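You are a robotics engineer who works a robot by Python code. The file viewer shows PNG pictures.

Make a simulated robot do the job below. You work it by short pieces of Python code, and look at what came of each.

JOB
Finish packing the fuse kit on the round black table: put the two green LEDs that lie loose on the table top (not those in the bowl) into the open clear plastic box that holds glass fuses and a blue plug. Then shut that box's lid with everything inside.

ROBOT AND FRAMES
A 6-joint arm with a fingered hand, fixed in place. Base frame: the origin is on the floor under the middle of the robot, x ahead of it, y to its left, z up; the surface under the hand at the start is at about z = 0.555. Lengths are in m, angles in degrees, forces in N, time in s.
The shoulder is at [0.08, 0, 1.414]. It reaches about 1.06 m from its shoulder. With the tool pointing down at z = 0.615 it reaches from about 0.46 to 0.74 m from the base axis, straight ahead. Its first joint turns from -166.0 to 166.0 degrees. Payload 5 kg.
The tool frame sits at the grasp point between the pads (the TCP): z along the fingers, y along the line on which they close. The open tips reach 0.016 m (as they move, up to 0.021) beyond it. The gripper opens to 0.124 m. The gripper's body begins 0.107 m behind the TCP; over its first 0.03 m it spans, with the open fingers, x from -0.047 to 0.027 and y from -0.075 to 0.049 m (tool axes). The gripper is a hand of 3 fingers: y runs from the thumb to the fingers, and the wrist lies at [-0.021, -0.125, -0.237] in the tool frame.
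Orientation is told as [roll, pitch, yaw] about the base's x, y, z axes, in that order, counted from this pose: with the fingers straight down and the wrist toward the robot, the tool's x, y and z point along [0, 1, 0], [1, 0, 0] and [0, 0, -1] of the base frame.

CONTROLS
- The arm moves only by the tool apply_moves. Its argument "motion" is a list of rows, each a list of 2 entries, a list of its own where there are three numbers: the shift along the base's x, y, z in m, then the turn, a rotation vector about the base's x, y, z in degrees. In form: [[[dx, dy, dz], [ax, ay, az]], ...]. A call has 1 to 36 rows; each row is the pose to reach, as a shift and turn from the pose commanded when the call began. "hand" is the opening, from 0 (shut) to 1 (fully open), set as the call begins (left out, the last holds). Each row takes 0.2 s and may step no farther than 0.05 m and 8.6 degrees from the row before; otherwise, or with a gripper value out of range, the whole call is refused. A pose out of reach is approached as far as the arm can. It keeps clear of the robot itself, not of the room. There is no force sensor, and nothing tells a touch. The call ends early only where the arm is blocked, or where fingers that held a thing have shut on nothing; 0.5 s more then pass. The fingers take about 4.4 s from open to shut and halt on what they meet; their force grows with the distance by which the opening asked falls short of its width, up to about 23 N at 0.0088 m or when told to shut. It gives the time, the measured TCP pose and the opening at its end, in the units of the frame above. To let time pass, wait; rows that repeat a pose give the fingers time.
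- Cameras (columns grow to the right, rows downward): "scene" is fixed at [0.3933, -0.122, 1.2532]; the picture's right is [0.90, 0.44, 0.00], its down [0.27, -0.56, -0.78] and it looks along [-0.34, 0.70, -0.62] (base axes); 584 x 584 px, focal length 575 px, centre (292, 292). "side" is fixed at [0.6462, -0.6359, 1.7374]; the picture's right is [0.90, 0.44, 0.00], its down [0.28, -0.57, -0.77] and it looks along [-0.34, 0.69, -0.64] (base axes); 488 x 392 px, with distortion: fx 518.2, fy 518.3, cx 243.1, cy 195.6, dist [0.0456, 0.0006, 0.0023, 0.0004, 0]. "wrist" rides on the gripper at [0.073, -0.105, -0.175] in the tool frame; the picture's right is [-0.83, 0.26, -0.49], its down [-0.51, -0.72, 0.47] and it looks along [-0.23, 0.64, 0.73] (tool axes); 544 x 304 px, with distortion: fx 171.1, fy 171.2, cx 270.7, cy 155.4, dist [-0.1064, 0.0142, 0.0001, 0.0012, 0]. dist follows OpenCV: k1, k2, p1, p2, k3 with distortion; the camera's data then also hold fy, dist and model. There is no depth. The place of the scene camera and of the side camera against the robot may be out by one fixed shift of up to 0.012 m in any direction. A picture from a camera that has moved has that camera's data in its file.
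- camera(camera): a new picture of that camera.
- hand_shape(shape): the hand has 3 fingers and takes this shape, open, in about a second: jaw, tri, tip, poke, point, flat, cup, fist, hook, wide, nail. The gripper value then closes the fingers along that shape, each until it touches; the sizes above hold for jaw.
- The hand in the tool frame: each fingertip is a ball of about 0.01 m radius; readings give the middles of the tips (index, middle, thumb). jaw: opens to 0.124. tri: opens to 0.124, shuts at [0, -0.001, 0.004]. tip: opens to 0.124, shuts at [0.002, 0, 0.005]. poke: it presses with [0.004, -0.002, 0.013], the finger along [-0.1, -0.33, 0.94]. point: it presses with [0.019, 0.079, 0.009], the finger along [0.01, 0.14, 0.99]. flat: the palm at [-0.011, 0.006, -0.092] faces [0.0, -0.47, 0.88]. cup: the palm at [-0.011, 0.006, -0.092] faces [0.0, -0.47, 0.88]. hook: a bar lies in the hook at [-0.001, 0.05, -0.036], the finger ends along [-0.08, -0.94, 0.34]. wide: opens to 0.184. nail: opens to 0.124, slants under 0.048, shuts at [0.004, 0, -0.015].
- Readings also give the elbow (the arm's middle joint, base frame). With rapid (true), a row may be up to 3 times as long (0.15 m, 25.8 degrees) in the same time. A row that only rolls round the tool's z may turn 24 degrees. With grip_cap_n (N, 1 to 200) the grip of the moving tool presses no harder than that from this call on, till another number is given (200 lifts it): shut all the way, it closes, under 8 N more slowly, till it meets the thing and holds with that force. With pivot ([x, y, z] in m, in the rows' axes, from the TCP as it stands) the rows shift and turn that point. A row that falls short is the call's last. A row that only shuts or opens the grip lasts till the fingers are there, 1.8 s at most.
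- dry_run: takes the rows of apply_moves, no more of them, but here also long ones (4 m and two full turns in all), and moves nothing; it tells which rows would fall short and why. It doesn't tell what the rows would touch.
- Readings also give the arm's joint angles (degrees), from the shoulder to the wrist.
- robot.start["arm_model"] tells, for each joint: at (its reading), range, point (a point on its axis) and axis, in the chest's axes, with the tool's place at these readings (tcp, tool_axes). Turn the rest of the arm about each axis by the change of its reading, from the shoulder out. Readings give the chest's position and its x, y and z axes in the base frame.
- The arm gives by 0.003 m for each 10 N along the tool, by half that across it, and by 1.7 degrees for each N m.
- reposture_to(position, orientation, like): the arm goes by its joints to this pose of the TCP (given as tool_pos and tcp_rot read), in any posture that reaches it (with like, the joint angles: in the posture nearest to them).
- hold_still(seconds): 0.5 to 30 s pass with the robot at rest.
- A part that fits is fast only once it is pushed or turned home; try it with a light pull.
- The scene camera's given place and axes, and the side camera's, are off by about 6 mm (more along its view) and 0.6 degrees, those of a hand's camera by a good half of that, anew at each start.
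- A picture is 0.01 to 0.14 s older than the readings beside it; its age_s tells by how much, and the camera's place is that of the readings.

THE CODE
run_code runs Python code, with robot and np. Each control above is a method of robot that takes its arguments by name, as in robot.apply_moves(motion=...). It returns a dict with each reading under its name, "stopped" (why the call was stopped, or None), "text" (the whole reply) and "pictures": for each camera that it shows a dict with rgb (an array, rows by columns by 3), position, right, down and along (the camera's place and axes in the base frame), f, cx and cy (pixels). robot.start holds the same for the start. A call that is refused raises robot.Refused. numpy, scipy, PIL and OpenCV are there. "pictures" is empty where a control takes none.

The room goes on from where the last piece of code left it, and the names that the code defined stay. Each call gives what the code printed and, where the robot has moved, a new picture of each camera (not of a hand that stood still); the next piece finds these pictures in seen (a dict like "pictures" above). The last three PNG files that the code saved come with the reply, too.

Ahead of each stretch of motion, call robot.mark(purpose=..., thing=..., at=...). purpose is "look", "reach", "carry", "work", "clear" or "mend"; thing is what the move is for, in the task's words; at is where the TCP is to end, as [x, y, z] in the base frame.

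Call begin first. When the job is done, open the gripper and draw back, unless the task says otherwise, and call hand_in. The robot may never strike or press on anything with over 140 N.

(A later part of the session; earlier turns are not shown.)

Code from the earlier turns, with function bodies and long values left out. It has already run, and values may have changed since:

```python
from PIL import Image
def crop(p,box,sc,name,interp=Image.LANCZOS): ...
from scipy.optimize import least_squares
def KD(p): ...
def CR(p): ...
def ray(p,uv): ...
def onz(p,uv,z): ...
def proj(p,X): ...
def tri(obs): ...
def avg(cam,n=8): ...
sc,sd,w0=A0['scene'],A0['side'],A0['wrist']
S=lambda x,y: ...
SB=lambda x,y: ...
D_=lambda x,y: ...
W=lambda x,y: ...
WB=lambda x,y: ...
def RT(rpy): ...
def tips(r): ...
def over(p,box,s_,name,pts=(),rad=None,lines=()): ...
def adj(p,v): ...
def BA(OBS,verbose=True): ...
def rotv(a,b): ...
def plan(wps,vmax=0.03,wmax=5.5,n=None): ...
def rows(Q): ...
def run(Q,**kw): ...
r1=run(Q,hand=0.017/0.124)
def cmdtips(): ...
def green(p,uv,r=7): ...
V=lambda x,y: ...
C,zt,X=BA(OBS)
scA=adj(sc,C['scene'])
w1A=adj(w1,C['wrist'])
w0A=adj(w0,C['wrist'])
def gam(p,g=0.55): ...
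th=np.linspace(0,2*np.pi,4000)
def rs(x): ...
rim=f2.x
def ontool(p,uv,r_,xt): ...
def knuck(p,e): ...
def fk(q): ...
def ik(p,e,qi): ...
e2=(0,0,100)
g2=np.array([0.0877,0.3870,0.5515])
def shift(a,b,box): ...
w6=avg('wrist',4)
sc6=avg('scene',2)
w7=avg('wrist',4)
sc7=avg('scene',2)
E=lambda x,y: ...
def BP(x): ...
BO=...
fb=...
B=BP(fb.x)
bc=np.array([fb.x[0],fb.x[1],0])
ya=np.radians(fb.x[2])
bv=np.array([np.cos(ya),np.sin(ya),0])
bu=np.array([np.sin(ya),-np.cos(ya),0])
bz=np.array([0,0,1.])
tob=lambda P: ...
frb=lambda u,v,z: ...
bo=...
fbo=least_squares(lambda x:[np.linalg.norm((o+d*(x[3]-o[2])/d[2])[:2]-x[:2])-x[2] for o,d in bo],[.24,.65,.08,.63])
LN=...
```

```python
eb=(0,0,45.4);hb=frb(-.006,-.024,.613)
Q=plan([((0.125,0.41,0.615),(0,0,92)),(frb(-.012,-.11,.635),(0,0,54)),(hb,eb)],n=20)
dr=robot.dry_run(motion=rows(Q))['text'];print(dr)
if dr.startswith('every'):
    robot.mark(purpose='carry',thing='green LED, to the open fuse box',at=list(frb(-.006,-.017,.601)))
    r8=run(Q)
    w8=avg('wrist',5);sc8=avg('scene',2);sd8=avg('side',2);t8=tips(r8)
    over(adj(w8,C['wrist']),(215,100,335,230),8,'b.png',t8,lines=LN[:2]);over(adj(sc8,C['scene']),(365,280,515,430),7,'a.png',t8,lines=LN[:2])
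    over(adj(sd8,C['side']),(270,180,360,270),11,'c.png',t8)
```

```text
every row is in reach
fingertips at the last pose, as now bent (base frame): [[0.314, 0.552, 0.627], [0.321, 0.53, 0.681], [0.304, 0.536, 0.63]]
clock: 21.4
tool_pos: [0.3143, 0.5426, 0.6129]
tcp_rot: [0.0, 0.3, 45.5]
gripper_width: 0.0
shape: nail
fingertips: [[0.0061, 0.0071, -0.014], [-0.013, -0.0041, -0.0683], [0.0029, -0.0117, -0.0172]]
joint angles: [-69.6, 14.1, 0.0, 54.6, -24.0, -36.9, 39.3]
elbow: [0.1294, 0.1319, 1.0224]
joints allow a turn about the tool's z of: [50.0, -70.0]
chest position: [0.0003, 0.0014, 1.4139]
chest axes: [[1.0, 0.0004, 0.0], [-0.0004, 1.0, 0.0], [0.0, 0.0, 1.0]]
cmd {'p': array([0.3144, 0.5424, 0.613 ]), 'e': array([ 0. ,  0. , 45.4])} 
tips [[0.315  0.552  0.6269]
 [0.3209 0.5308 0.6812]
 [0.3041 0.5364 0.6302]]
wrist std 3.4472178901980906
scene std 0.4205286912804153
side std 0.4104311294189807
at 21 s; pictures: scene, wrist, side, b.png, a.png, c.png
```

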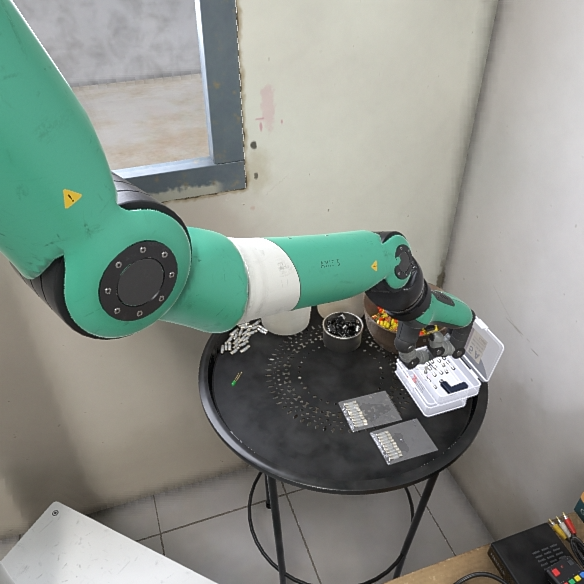

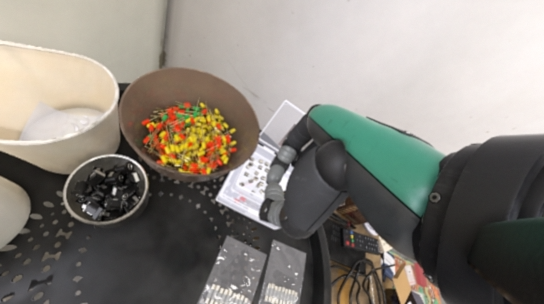

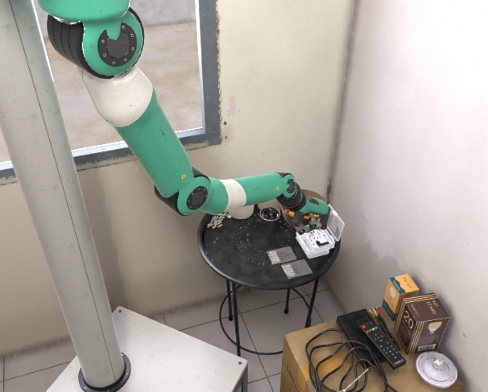

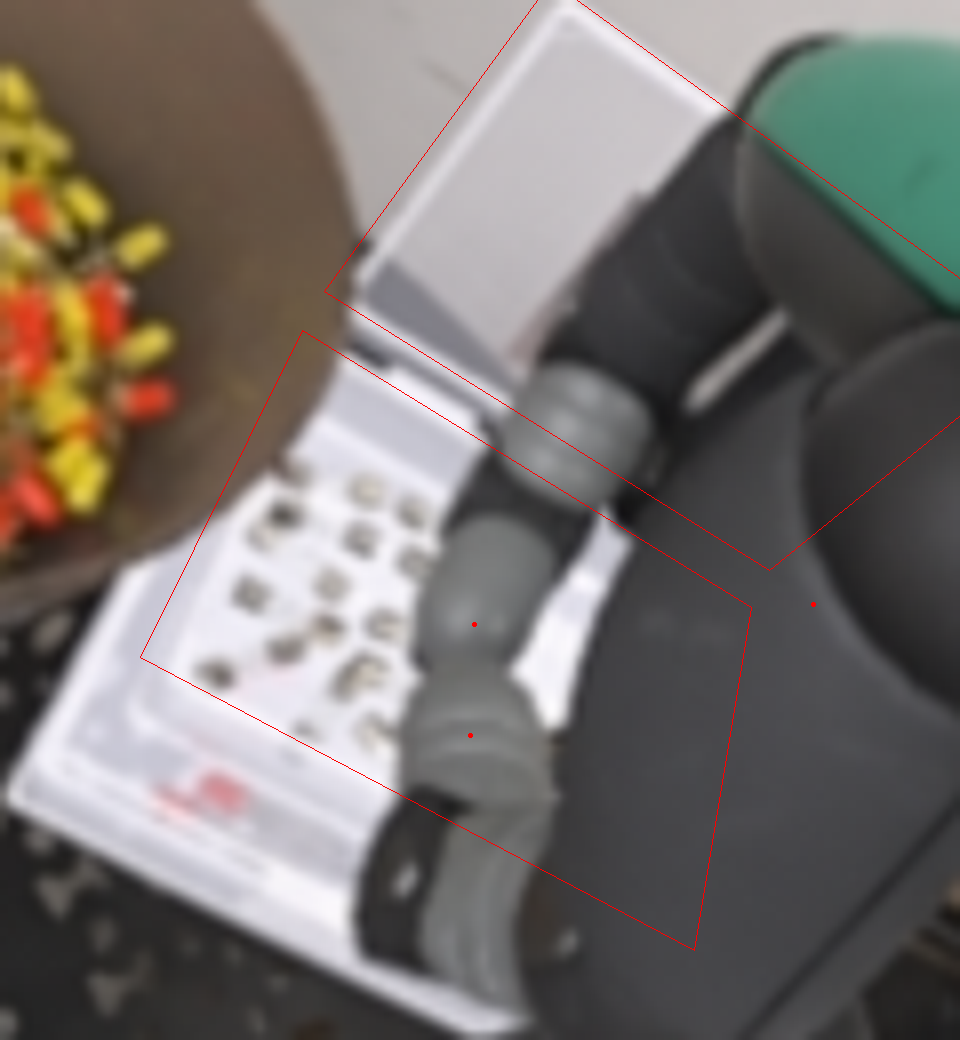

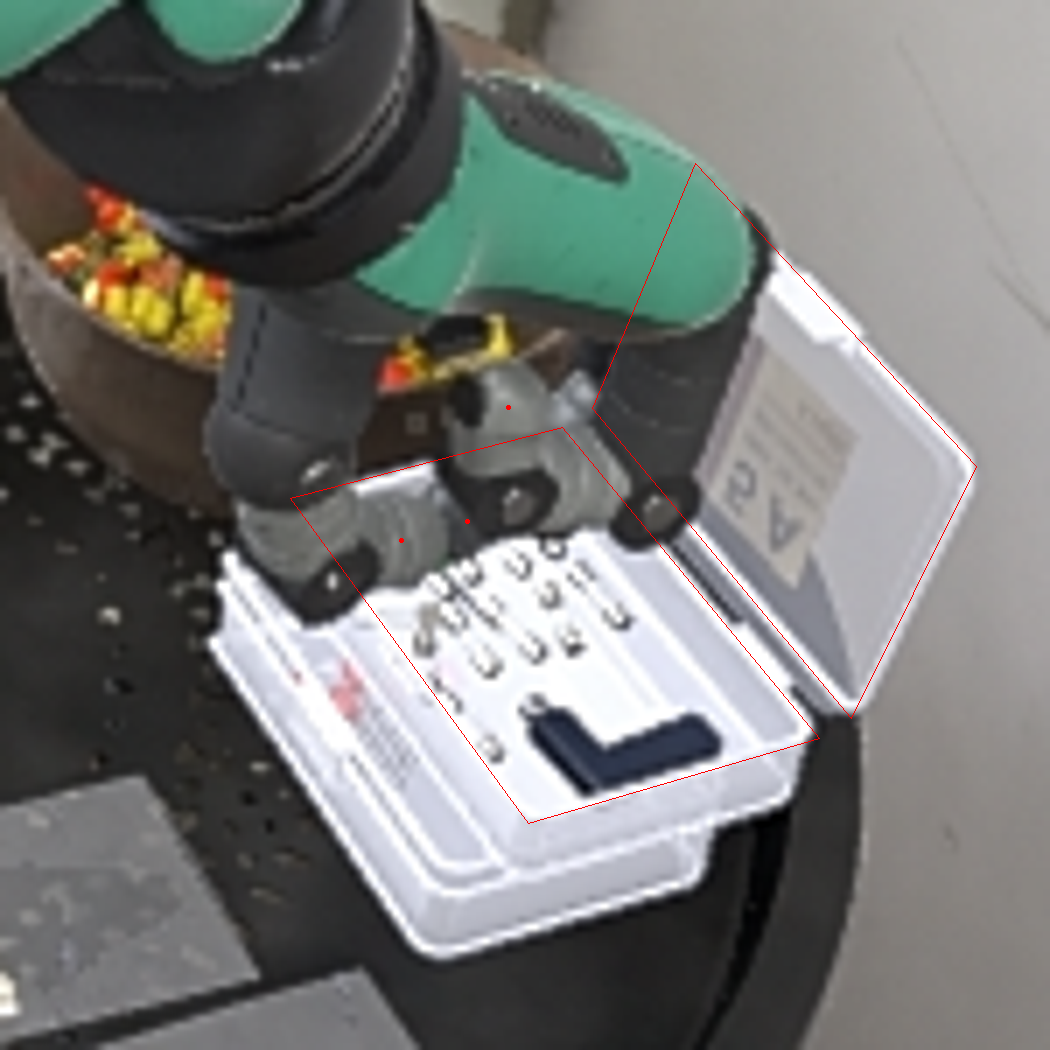

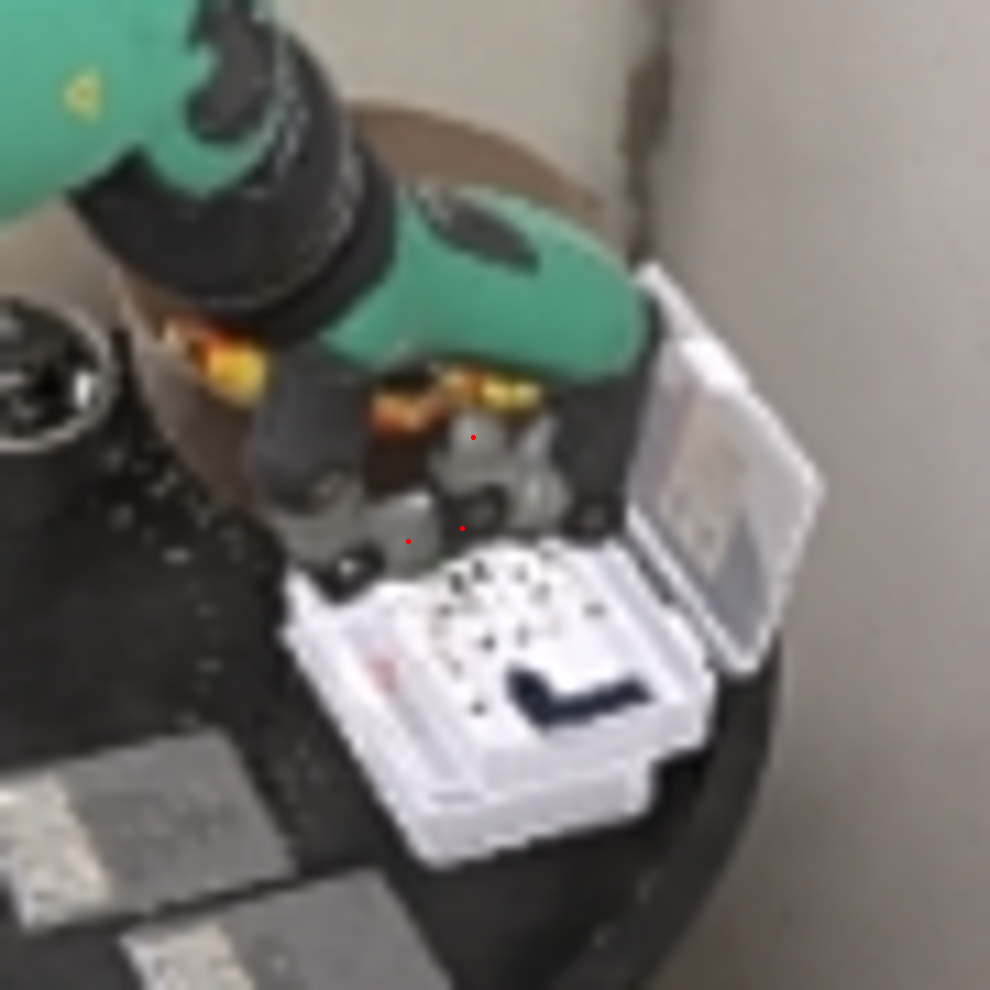

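```python
def diffp(a,b,k=3):
    q=dict(a);A=a['rgb'].astype(float);Bb=b['rgb'].astype(float);g=np.median((A[430:560,40:180]+1)/(Bb[430:560,40:180]+1),axis=(0,1))
    q['rgb']=np.clip(128+k*(A/g-Bb),0,255).astype(np.uint8);return q
over(diffp(sc8,sc),(190,300,510,500),3.5,'a.png')
ims=[over(p,(415,345,465,395),11,None) for p in(sc8,sc,diffp(sc8,sc,2))]
def cat(ims,name):
    o=Image.new('RGB',(sum(i.width for i in ims),max(i.height for i in ims)));x=0
    for i in ims:o.paste(i,(x,0));x+=i.width
    o.save(name)
cat(ims,'b.png')
over(gam(w8,2.5),(210,90,320,230),7,'c.png')
print('middle joints',[ontool(scA,(365+a/7,280+b/7),r8,-.026) for a,b in[(660,508),(517,503)]],'thumb',[ontool(scA,(365+a/7,280+b/7),r8,-.011) for a,b in[(335,585),(322,475)]])
```

```text
middle joints [array([-0.026 ,  0.0302, -0.0401]), array([-0.026 , -0.007 , -0.0535])] thumb [array([-0.011 , -0.0371, -0.0253]), array([-0.011 , -0.0454, -0.0601])]
at 21 s; pictures: a.png, b.png, c.png
```

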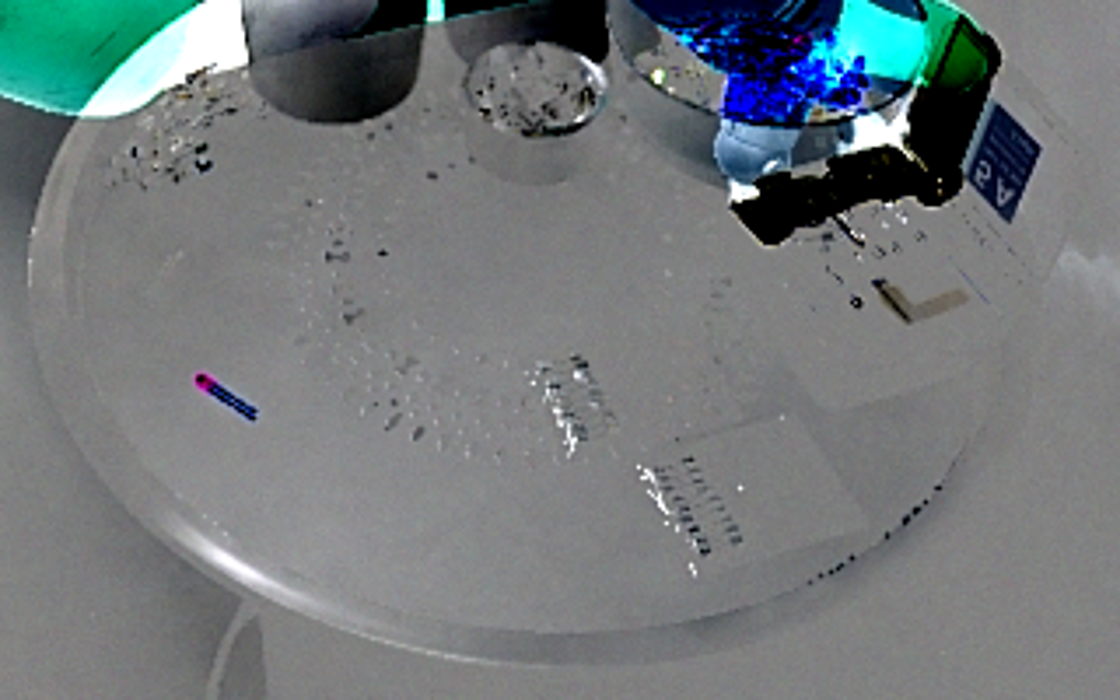

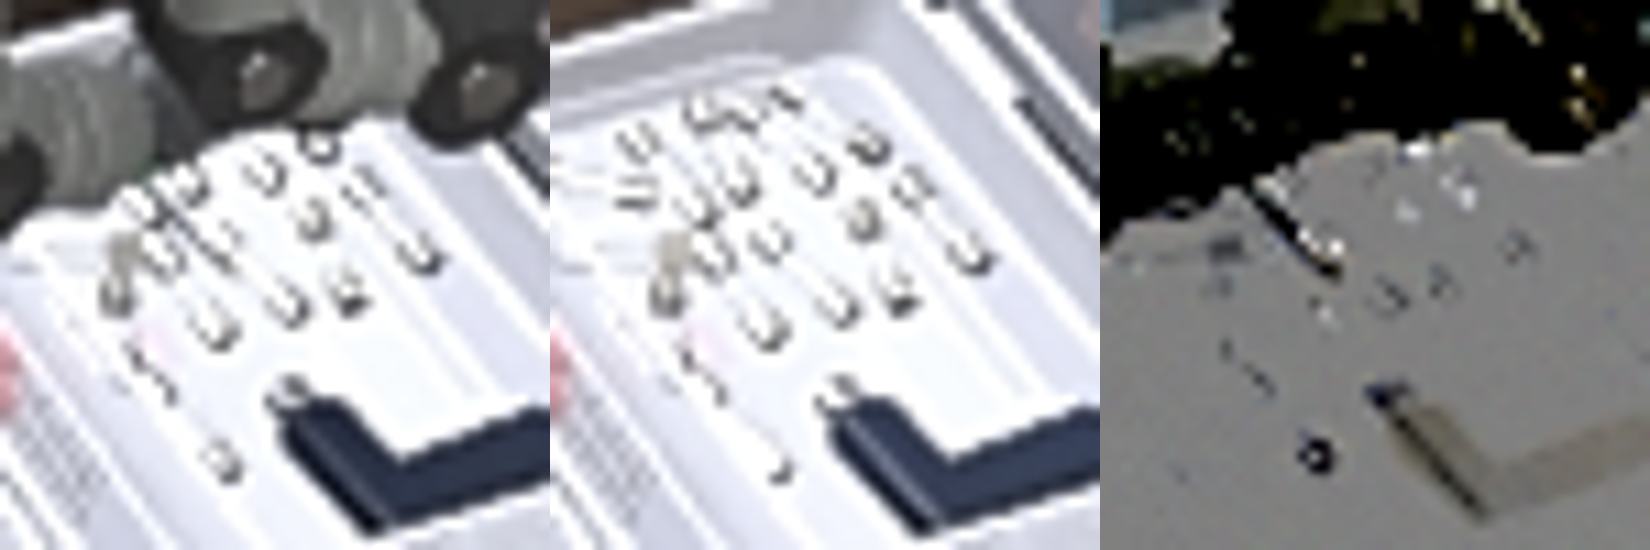

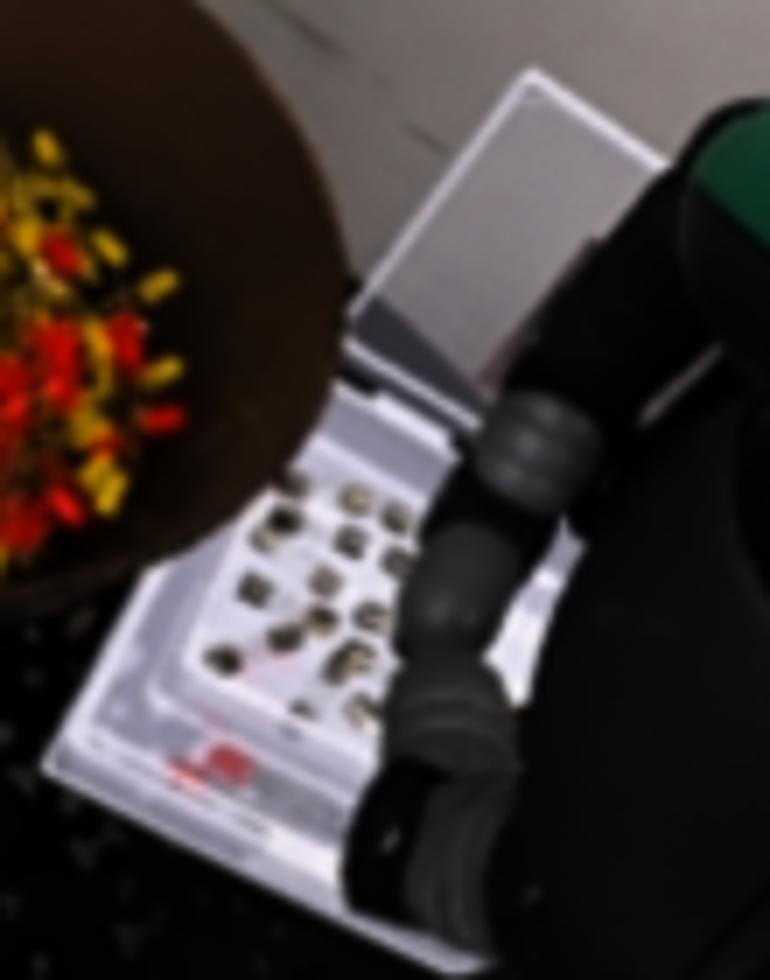

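```python
U=lambda x,y:np.array([210+x/7,90+y/7])
over(adj(w8,C['wrist']),(190,220,320,304),8,'a.png',[X[k] for k in X if k[0]=='b'])
w8A=adj(w8,C['wrist'])
BO2=BO+[(w8A,n,U(*q)) for n,q in dict(rFL=(180,667),hL=(343,330),tL=(532,65),lbFL=(42,768),bFL=(143,697)).items()]
def bres(x):
    P=BP(x[:13])
    r=[]
    for p,n,uv in BO2:
        if n[0]=='l' : continue
        r.append((proj(p,P[n])-uv)*(0.3 if n[0]=='b' else 1))
    return np.concatenate(r+[[x[12]/.002,x[8]+.008,x[9]+.0115,x[10]-43]])
fb2=least_squares(bres,fb.x,x_scale='jac');print(fb2.x,np.abs(fb2.fun).max(),fb2.fun.std())
for n in('rFL','hL','tL','bFL','lbFL','rFR','rBR','hR','tR','lbFR'):
    ob=[(p,uv) for p,m,uv in BO2 if m==n]
    if len(ob)>1: P,e=tri(ob);print(n,P,tob(P),e)
print('latch tip',[ (tob(tri([(scA,E(*a)),(w1A,V(*b))])[0])) for a,b in[((800,222),(383,66)),((872,305),(450,106))]])
```

```text
[  0.3358   0.5524  45.998    0.1009   0.071    0.6057 100.7262   0.0044  -0.008   -0.0115  43.       0.5878   0.0034] 2.106497078440981 0.6886781483568252
rFL [0.2738 0.5605 0.6073] [-0.0476 -0.0397  0.6073] [array([ 0.3, -0.2]), array([-0.3,  0.4])]
hL [0.3323 0.6199 0.611 ] [-0.0477  0.0438  0.611 ] [array([ 1.7, -1. ]), array([0.1, 1.2]), array([ 0.2, -0.6])]
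tL [0.3392 0.6296 0.678 ] [-0.0496  0.0555  0.678 ] [array([0.5, 0.4]), array([-0.3, -0.7]), array([0.4, 0.3]), array([-0.7, -0.3])]
lbFL [0.2616 0.5617 0.554 ] [-0.0571 -0.0473  0.554 ] [array([0.4, 1. ]), array([ 0.3, -0.9]), array([-1.7,  0.3])]
rFR [0.348  0.4922 0.6071] [ 0.0532 -0.0361  0.6071] [array([ 2.2, -1.5]), array([0.7, 0.4]), array([-0.4,  0.9])]
rBR [0.3975 0.5419 0.6086] [0.0535 0.0341 0.6086] [array([ 0., -0.]), array([0., 0.])]
hR [0.4024 0.5484 0.6078] [0.0525 0.0422 0.6078] [array([-1.1,  0.8]), array([ 0.2, -0. ]), array([-0.2, -0.6])]
tR [0.4123 0.5595 0.6779] [0.0516 0.0569 0.6779] [array([0.2, 0.2]), array([ 0.1, -0.3]), array([-0.1,  0.2])]
lbFR [0.3332 0.4901 0.5544] [ 0.0442 -0.048   0.5544] [array([-0.2,  0.3]), array([-0. , -0.2])]
latch tip [array([-0.0133,  0.0477,  0.6781]), array([0.0094, 0.0463, 0.6779])]
at 21 s; pictures: a.png
```

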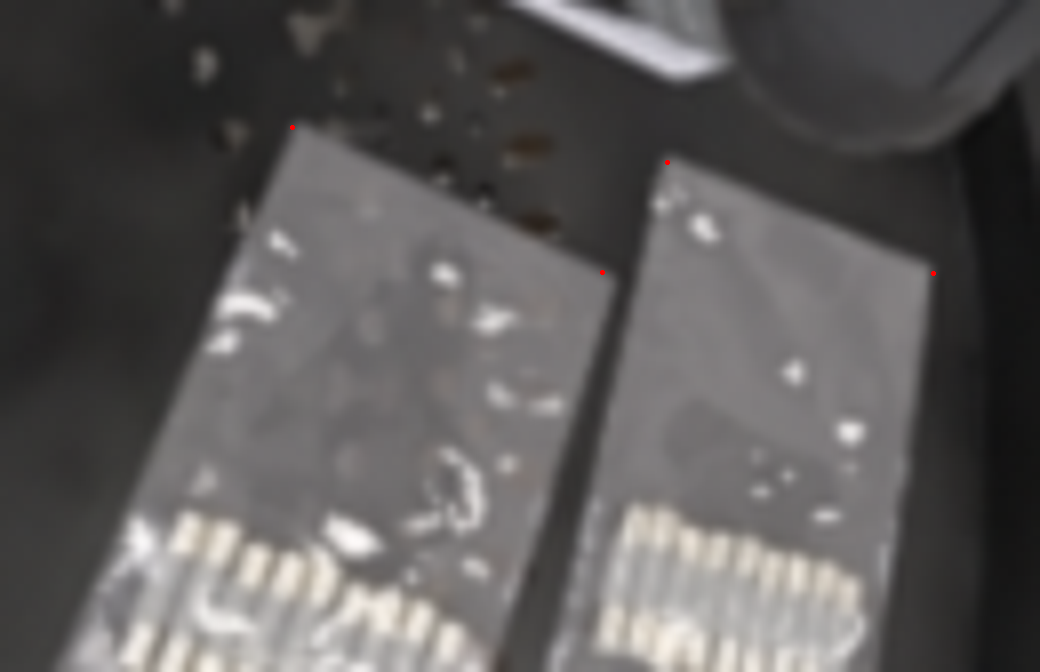

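```python
d1=frb(-.002,-.0155,.6035)
robot.mark(purpose='carry',thing='green LED, into the open fuse box',at=list(d1))
r9=run(plan([(d1,eb)],n=4))
robot.mark(purpose='clear',thing='green LED, let go in the fuse box',at=list(d1))
r10=run([np.r_[d1,eb]],hand=0.015/0.124)
w10=avg('wrist',4);sc10=avg('scene',2)
over(w10,(215,100,335,230),7,'b.png');cat([over(p,(385,295,515,425),6,None) for p in(sc10,diffp(sc10,sc,2))],'a.png')
```

```text
clock: 22.5
tool_pos: [0.3237, 0.5457, 0.6037]
tcp_rot: [0.0, 0.2, 45.6]
gripper_width: 0.0
shape: nail
fingertips: [[0.0061, 0.0071, -0.014], [-0.013, -0.0041, -0.0683], [0.0029, -0.0117, -0.0172]]
joint angles: [-68.9, 16.3, 0.0, 49.9, -24.9, -34.3, 40.0]
elbow: [0.1355, 0.1437, 1.026]
joints allow a turn about the tool's z of: [40.0, -10.0]
chest position: [0.0003, 0.0014, 1.4139]
chest axes: [[1.0, 0.0004, 0.0], [-0.0004, 1.0, -0.0001], [0.0, 0.0001, 1.0]]
cmd {'p': array([0.3232, 0.5456, 0.6035]), 'e': array([ 0. ,  0. , 45.4])} 
tips [[0.3243 0.5551 0.6177]
 [0.3303 0.5338 0.672 ]
 [0.3135 0.5394 0.6209]]
clock: 24.0
tool_pos: [0.3235, 0.5455, 0.6037]
tcp_rot: [0.0, 0.2, 45.6]
gripper_width: 0.0151
shape: nail
fingertips: [[0.0051, 0.0189, -0.0139], [-0.0133, -0.0036, -0.0568], [0.0032, -0.0189, -0.0164]]
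joint angles: [-68.9, 16.3, 0.0, 50.0, -24.9, -34.3, 40.0]
elbow: [0.1358, 0.1439, 1.0269]
joints allow a turn about the tool's z of: [40.0, -10.0]
chest position: [0.0003, 0.0014, 1.4139]
chest axes: [[1.0, 0.0004, 0.0], [-0.0004, 1.0, -0.0001], [0.0, 0.0001, 1.0]]
cmd {'p': array([0.3232, 0.5456, 0.6035]), 'e': array([ 0. ,  0. , 45.4])} 
tips [[0.3331 0.5626 0.6175]
 [0.3306 0.5338 0.6605]
 [0.308  0.5343 0.6202]]
wrist std 2.1246710814492
scene std 0.4204935064427347
at 24 s; pictures: scene, wrist, side, b.png, a.png
```

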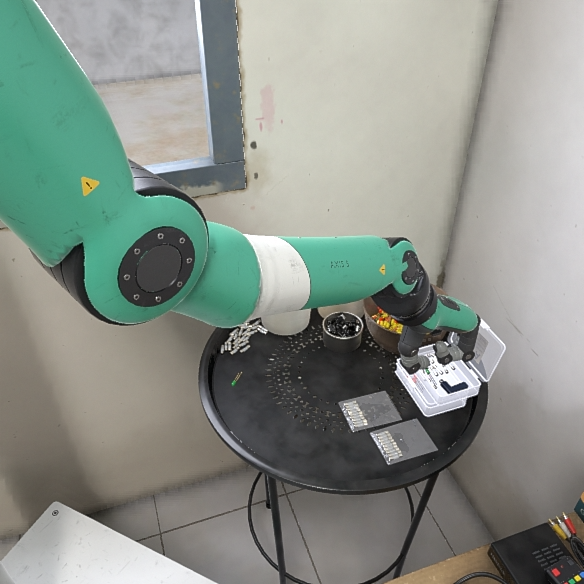

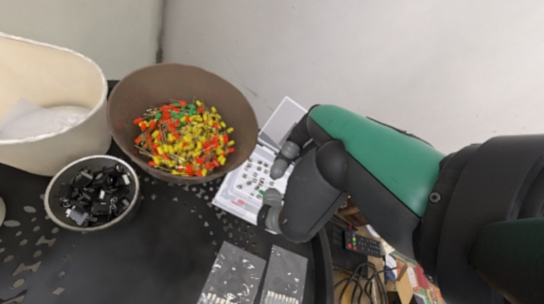

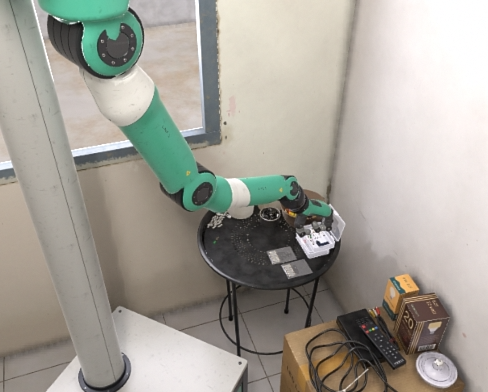

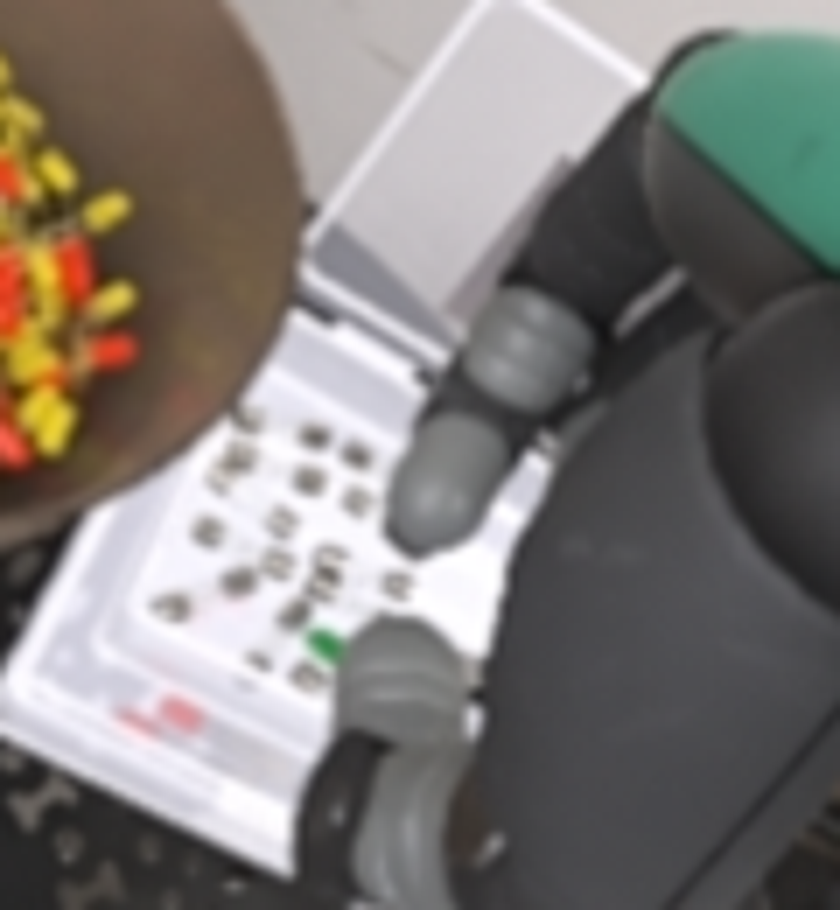

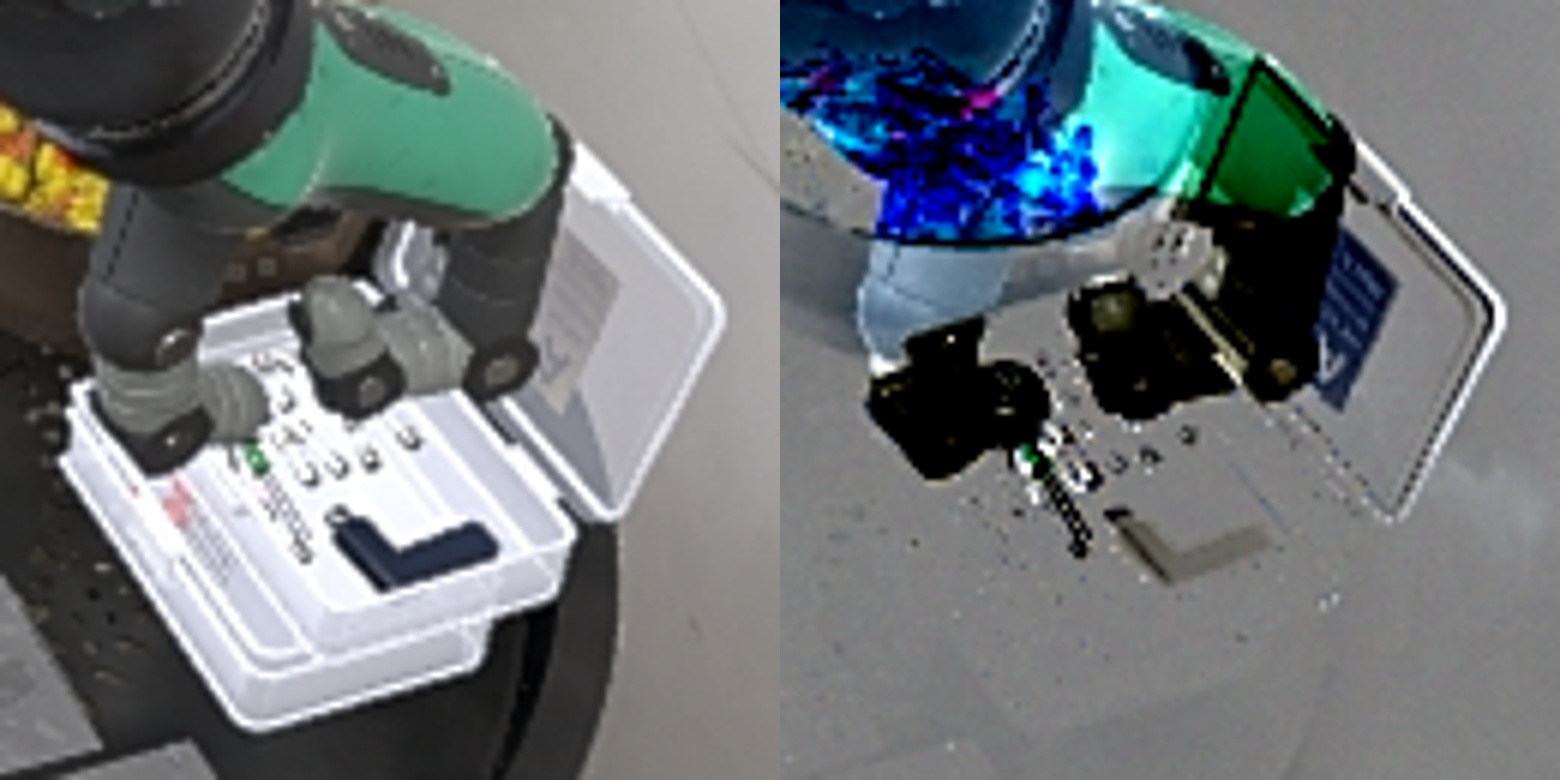

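```python
e1=(0,0,164);g1=X['l1']-RT(e1)@[.0045,.003,0];g1[2]=.549;print(g1)
Q=plan([(frb(-.003,-.045,.622),(0,0,49)),((0.17,0.45,0.635),(0,0,108)),((g1[0]+.008,g1[1],0.595),(0,0,160)),((g1[0],g1[1],0.568),e1)],n=27)
dr=robot.dry_run(motion=rows(Q))['text'];print(dr,np.abs(np.diff(Q[:,5])).max())
q=r10['joint angles']
for k in Q[::3]: q=ik(k[:3],k[3:],q)[0];print(q)
if dr.startswith('every'):
    robot.mark(purpose='reach',thing='second loose green LED, by the table rim',at=list(g1))
    r11=run(Q)
    sc11,w11=avg('scene',2),avg('wrist',5);t11=tips(r11)
    RIM=np.c_[rim[0]+.217*np.cos(th),rim[1]+.217*np.sin(th),0*th+.575]
    over(gam(adj(sc11,C['scene']),.7),(190,310,320,450),7,'a.png',list(t11)+[X['l1']])
    over(gam(adj(w11,C['wrist']),.7),(220,110,330,230),8,'b.png',list(t11)+[X['l1']],lines=[RIM[1700:2900]])
```

```text
[0.0388 0.4235 0.549 ]
every row is in reach
fingertips at the last pose, as now bent (base frame): [[0.02, 0.424, 0.582], [0.046, 0.435, 0.625], [0.056, 0.416, 0.584]] 7.371205100175246
[-68.9  15.4   0.   51.3 -24.8 -34.6  39.7]
[-69.5   9.    0.   63.2 -19.2 -38.5  31.4]
[-69.5   3.1   0.   71.6  -8.8 -38.3  14.2]
[-67.6  -1.4   0.   77.4  10.  -39.9 -16.3]
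[-66.   -2.7   0.   79.1  27.2 -47.8 -47.5]
[-67.6  -2.    0.   78.   35.1 -57.3 -67.9]
[-71.6   0.5   0.   73.5  38.4 -64.5 -83. ]
[-75.6   4.1   0.   66.2  39.6 -68.  -93.8]
[ -77.9    8.2    0.    56.8   40.6  -67.2 -101.7]
clock: 30.0
tool_pos: [0.0388, 0.4235, 0.5685]
tcp_rot: [0.1, 0.0, 164.2]
gripper_width: 0.015
shape: nail
fingertips: [[0.0051, 0.0189, -0.0139], [-0.0133, -0.0036, -0.0568], [0.0032, -0.0189, -0.0164]]
joint angles: [-78.3, 10.2, 0.0, 51.9, 41.2, -65.8, -104.6]
elbow: [0.1021, 0.1104, 1.0143]
joints allow a turn about the tool's z of: [60.0, -40.0]
chest position: [0.0003, 0.0015, 1.4139]
chest axes: [[1.0, 0.0004, 0.0], [-0.0004, 1.0, -0.0001], [0.0, 0.0001, 1.0]]
cmd {'p': array([0.0388, 0.4235, 0.568 ]), 'e': array([  0.,   0., 164.])} 
tips [[0.0192 0.4238 0.5824]
 [0.0459 0.4354 0.6253]
 [0.0561 0.4153 0.5849]]
scene std 0.42055703462188027
wrist std 5.017753633541464
at 30 s; pictures: scene, wrist, side, a.png, b.png
```

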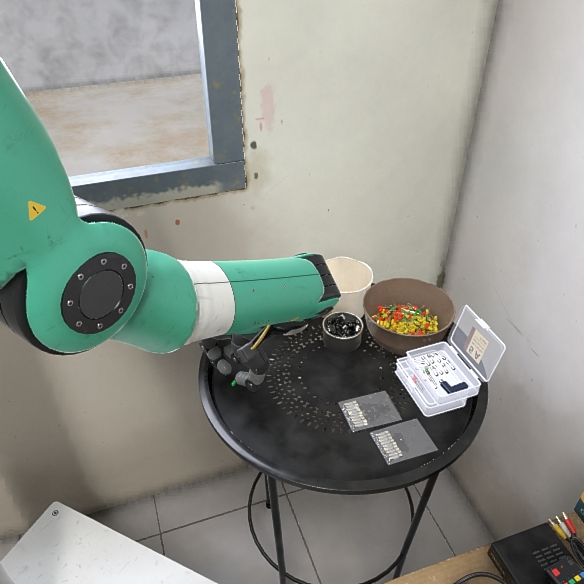

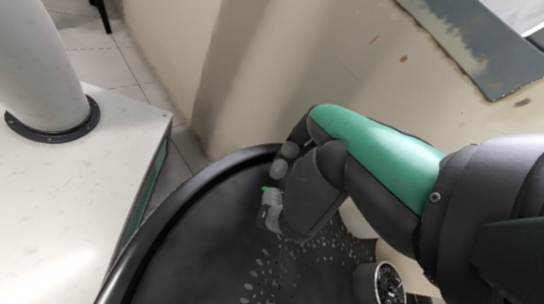

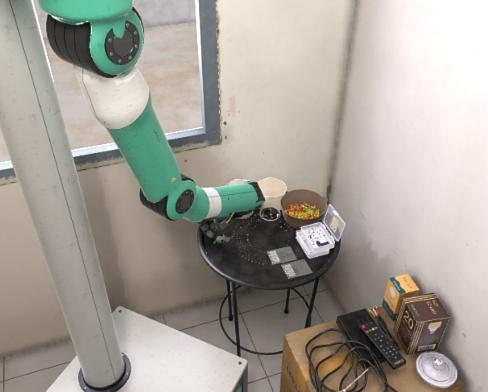

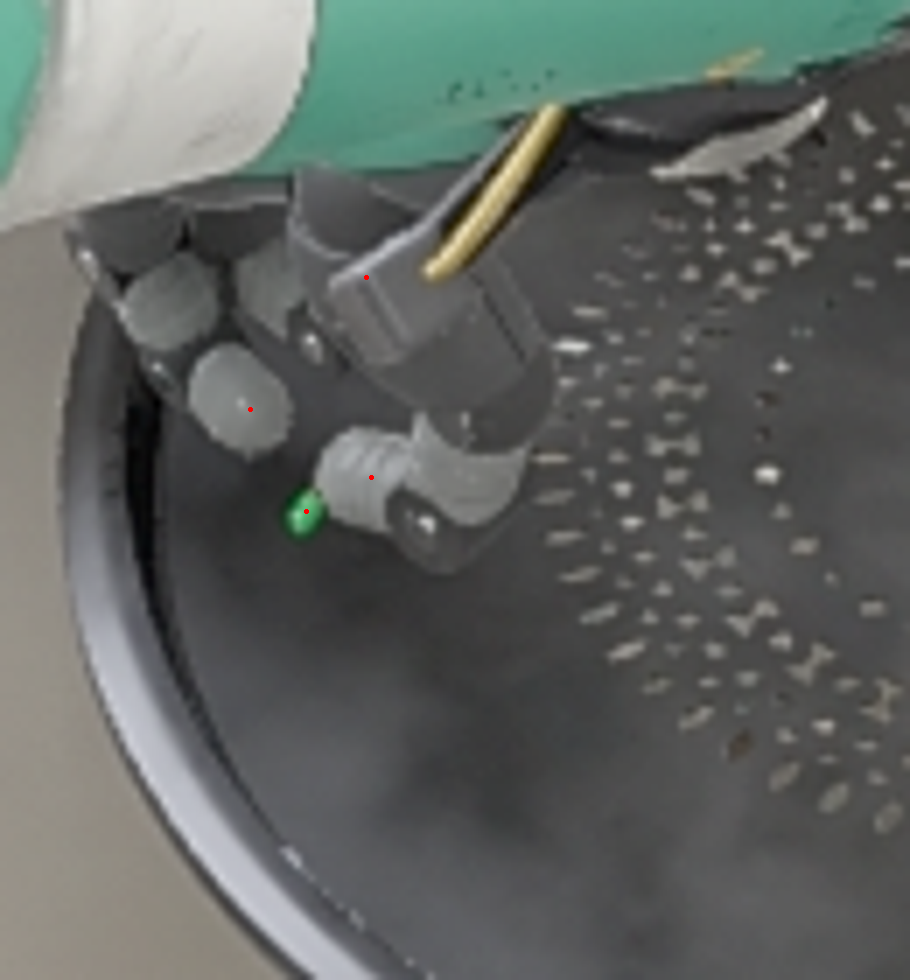

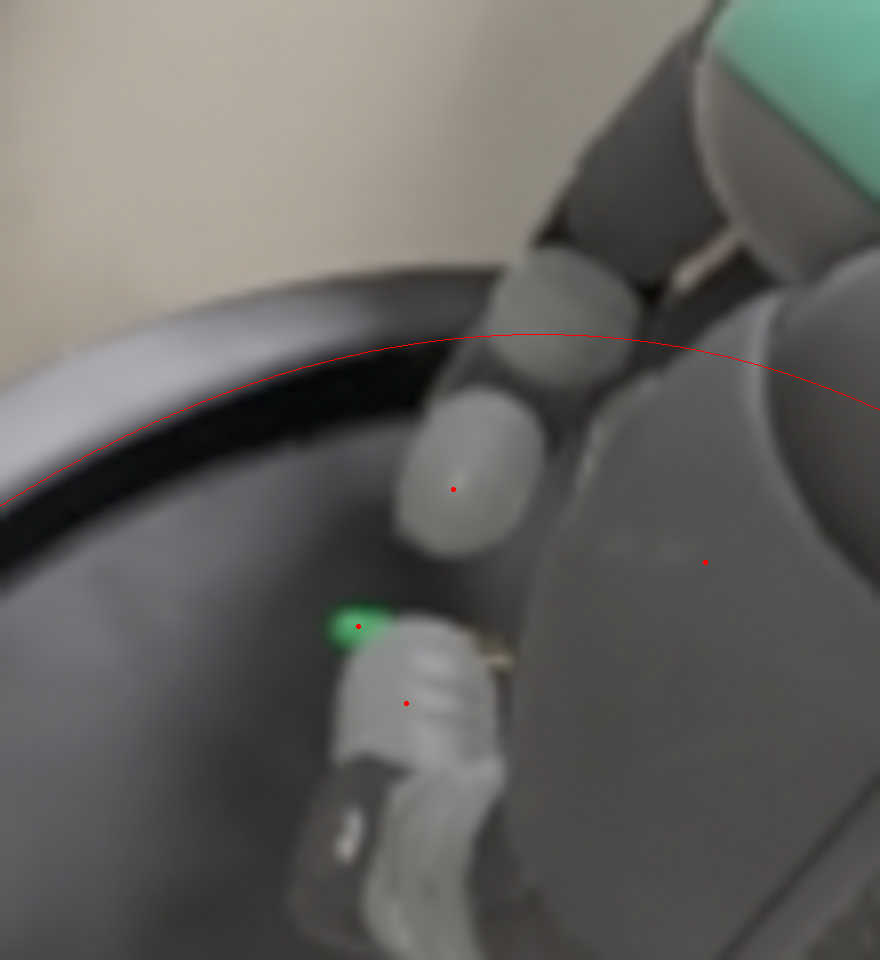

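```python
g1=g1+[0,-.0008,0]
for xt in(.014,.017,.02):
    J=[ontool(scA,(190+a/7,310+b/7),r11,xt) for a,b in[(160,375),(88,262)]]
    k=g1+RT(e1)@(J[0]+[0,.009,0]);print(xt,J,k,np.linalg.norm(k[:2]-rim[:2]))
J=ontool(scA,(190+160/7,310+375/7),r11,.016);k=g1+RT(e1)@(J+[0,.009,0]);rk=np.linalg.norm(k[:2]-rim[:2])
if rk<.2165:
    robot.mark(purpose='reach',thing='second loose green LED, by the table rim',at=list(g1))
    r12=run(plan([(g1,e1)],n=6))
    sc12,w12=avg('scene',2),avg('wrist',4);t12=tips(r12)
    over(gam(adj(sc12,C['scene']),.7),(190,335,280,425),10,'a.png',list(t12)+[X['l1']])
    over(gam(adj(w12,C['wrist']),.7),(230,120,320,230),8,'b.png',list(t12)+[X['l1']])
```

```text
0.014 [array([ 0.014 ,  0.0393, -0.0179]), array([ 0.014 ,  0.0611, -0.0399])] [-0.0115  0.4226  0.5669] 0.2161831382458446
0.017 [array([ 0.017 ,  0.0354, -0.0228]), array([ 0.017 ,  0.0571, -0.0446])] [-0.0086  0.4187  0.5718] 0.21540656324349522
0.02 [array([ 0.02  ,  0.0315, -0.0277]), array([ 0.02  ,  0.053 , -0.0493])] [-0.0056  0.4147  0.5767] 0.2147404901587192
clock: 31.4
tool_pos: [0.0391, 0.4241, 0.5501]
tcp_rot: [0.1, 0.0, 164.1]
gripper_width: 0.0155
shape: nail
fingertips: [[0.0054, 0.0183, -0.0146], [-0.0133, -0.0036, -0.0568], [0.0032, -0.0189, -0.0164]]
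joint angles: [-78.3, 12.5, 0.0, 45.3, 42.6, -62.6, -107.8]
elbow: [0.1073, 0.1231, 1.0151]
joints allow a turn about the tool's z of: [60.0, -20.0]
chest position: [0.0002, 0.0013, 1.4139]
chest axes: [[1.0, 0.0004, 0.0001], [-0.0004, 1.0, 0.0], [-0.0001, 0.0, 1.0]]
cmd {'p': array([0.0388, 0.4227, 0.549 ]), 'e': array([  0.,   0., 164.])} 
tips [[0.02   0.4239 0.5647]
 [0.0462 0.436  0.6069]
 [0.0564 0.4159 0.5665]]
scene std 0.42008448270469756
wrist std 4.325740858477685
at 31 s; pictures: scene, wrist, side, a.png, b.png
```

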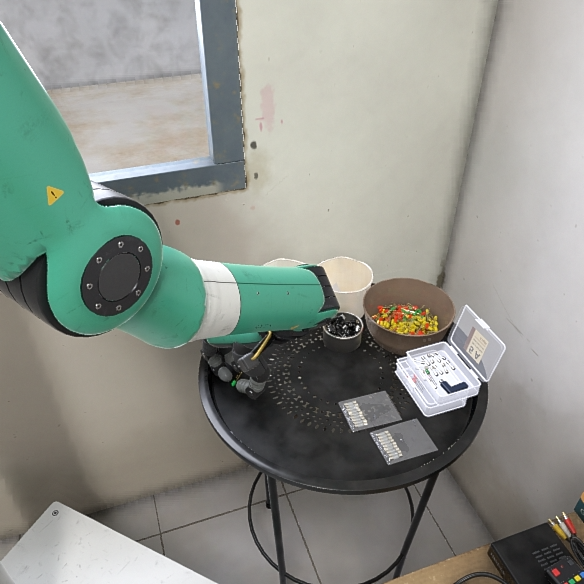

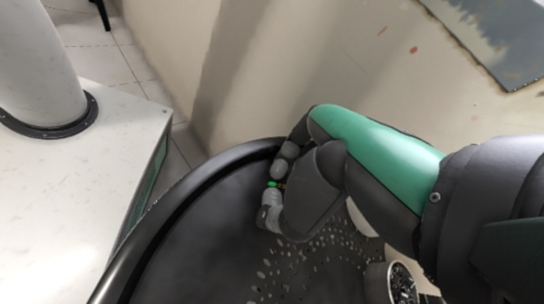

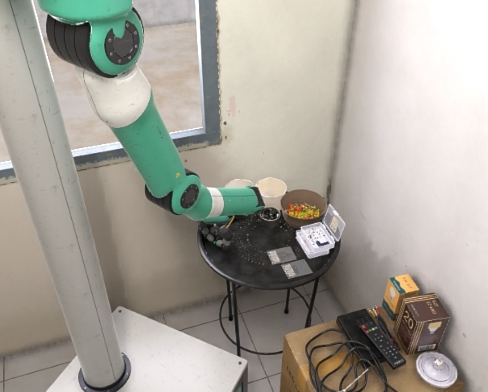

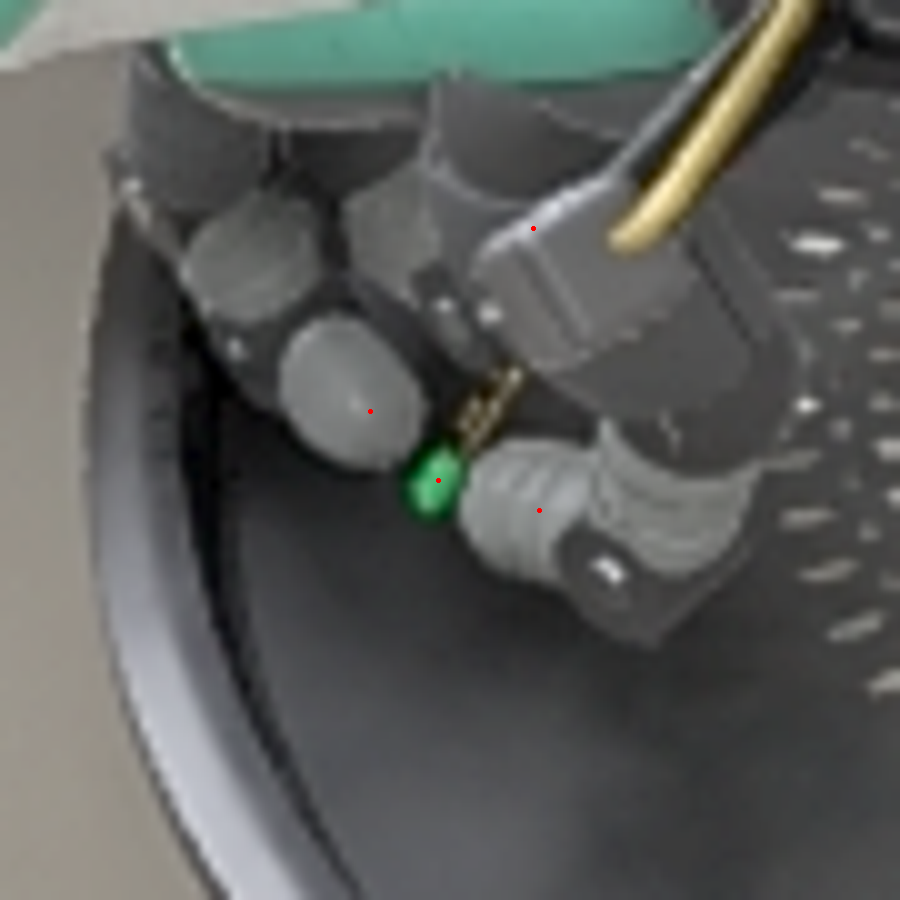

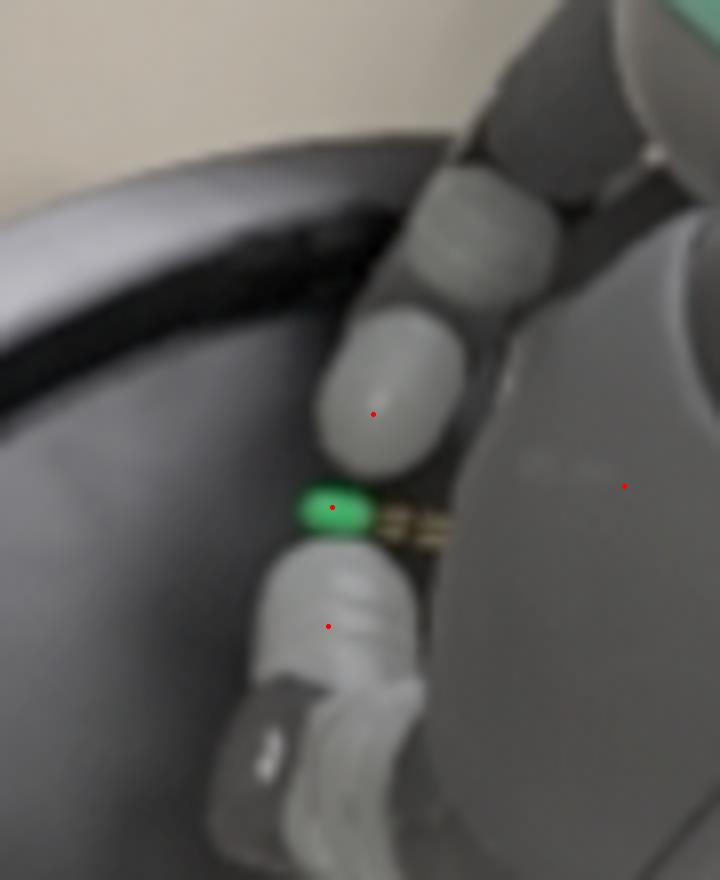

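```python
robot.mark(purpose='reach',thing='second loose green LED, by the table rim',at=list(g1))
r13=run([np.r_[g1,e1]],hand=0,grip_cap_n=5)
sc13=avg('scene',1)
robot.mark(purpose='carry',thing='second green LED, to the open fuse box',at=list(frb(-.022,-.018,.6035)))
r14=run([np.r_[g1+[0,0,.008*i],e1] for i in range(1,5)])
sc14,w14=avg('scene',2),avg('wrist',4)
cat([over(gam(p,.7),(195,330,280,415),8,None) for p in(sc13,sc14)],'a.png')
over(gam(w14,.7),(230,120,320,230),8,'b.png')
cat([over(p,(385,295,515,425),6,None) for p in(gam(sc14,2),diffp(sc14,sc,2))],'c.png')
```

```text
clock: 32.9
tool_pos: [0.0379, 0.4228, 0.5489]
tcp_rot: [0.2, 0.0, 164.1]
gripper_width: 0.0
shape: nail
fingertips: [[0.007, 0.0072, -0.015], [-0.0129, -0.0042, -0.0619], [0.0027, -0.0113, -0.017]]
joint angles: [-78.3, 12.6, 0.0, 45.0, 42.6, -62.5, -107.8]
elbow: [0.1049, 0.1252, 1.0176]
joints allow a turn about the tool's z of: [60.0, -20.0]
chest position: [0.0003, 0.0013, 1.4139]
chest axes: [[1.0, 0.0004, 0.0], [-0.0004, 1.0, 0.0], [0.0, 0.0, 1.0]]
cmd {'p': array([0.0388, 0.4227, 0.549 ]), 'e': array([  0.,   0., 164.])} 
tips [[0.0291 0.4181 0.5639]
 [0.0455 0.4343 0.6108]
 [0.048  0.4172 0.5659]]
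scene std 0.0
clock: 34.1
tool_pos: [0.0386, 0.4236, 0.5811]
tcp_rot: [0.1, 0.0, 164.1]
gripper_width: 0.0
shape: nail
fingertips: [[0.0067, 0.0075, -0.0141], [-0.0129, -0.0048, -0.0682], [0.0031, -0.0113, -0.0163]]
joint angles: [-78.4, 8.6, 0.0, 56.6, 40.3, -68.0, -102.3]
elbow: [0.0997, 0.0997, 1.0099]
joints allow a turn about the tool's z of: [60.0, -50.0]
chest position: [0.0003, 0.0013, 1.4139]
chest axes: [[1.0, 0.0004, 0.0], [-0.0004, 1.0, 0.0], [0.0, 0.0, 1.0]]
cmd {'p': array([0.0388, 0.4227, 0.581 ]), 'e': array([  0.,   0., 164.])} 
tips [[0.0296 0.4192 0.5952]
 [0.0468 0.4348 0.6493]
 [0.0486 0.4176 0.5974]]
scene std 0.420527225245512
wrist std 4.333231052177143
at 34 s; pictures: scene, wrist, side, a.png, b.png, c.png
```

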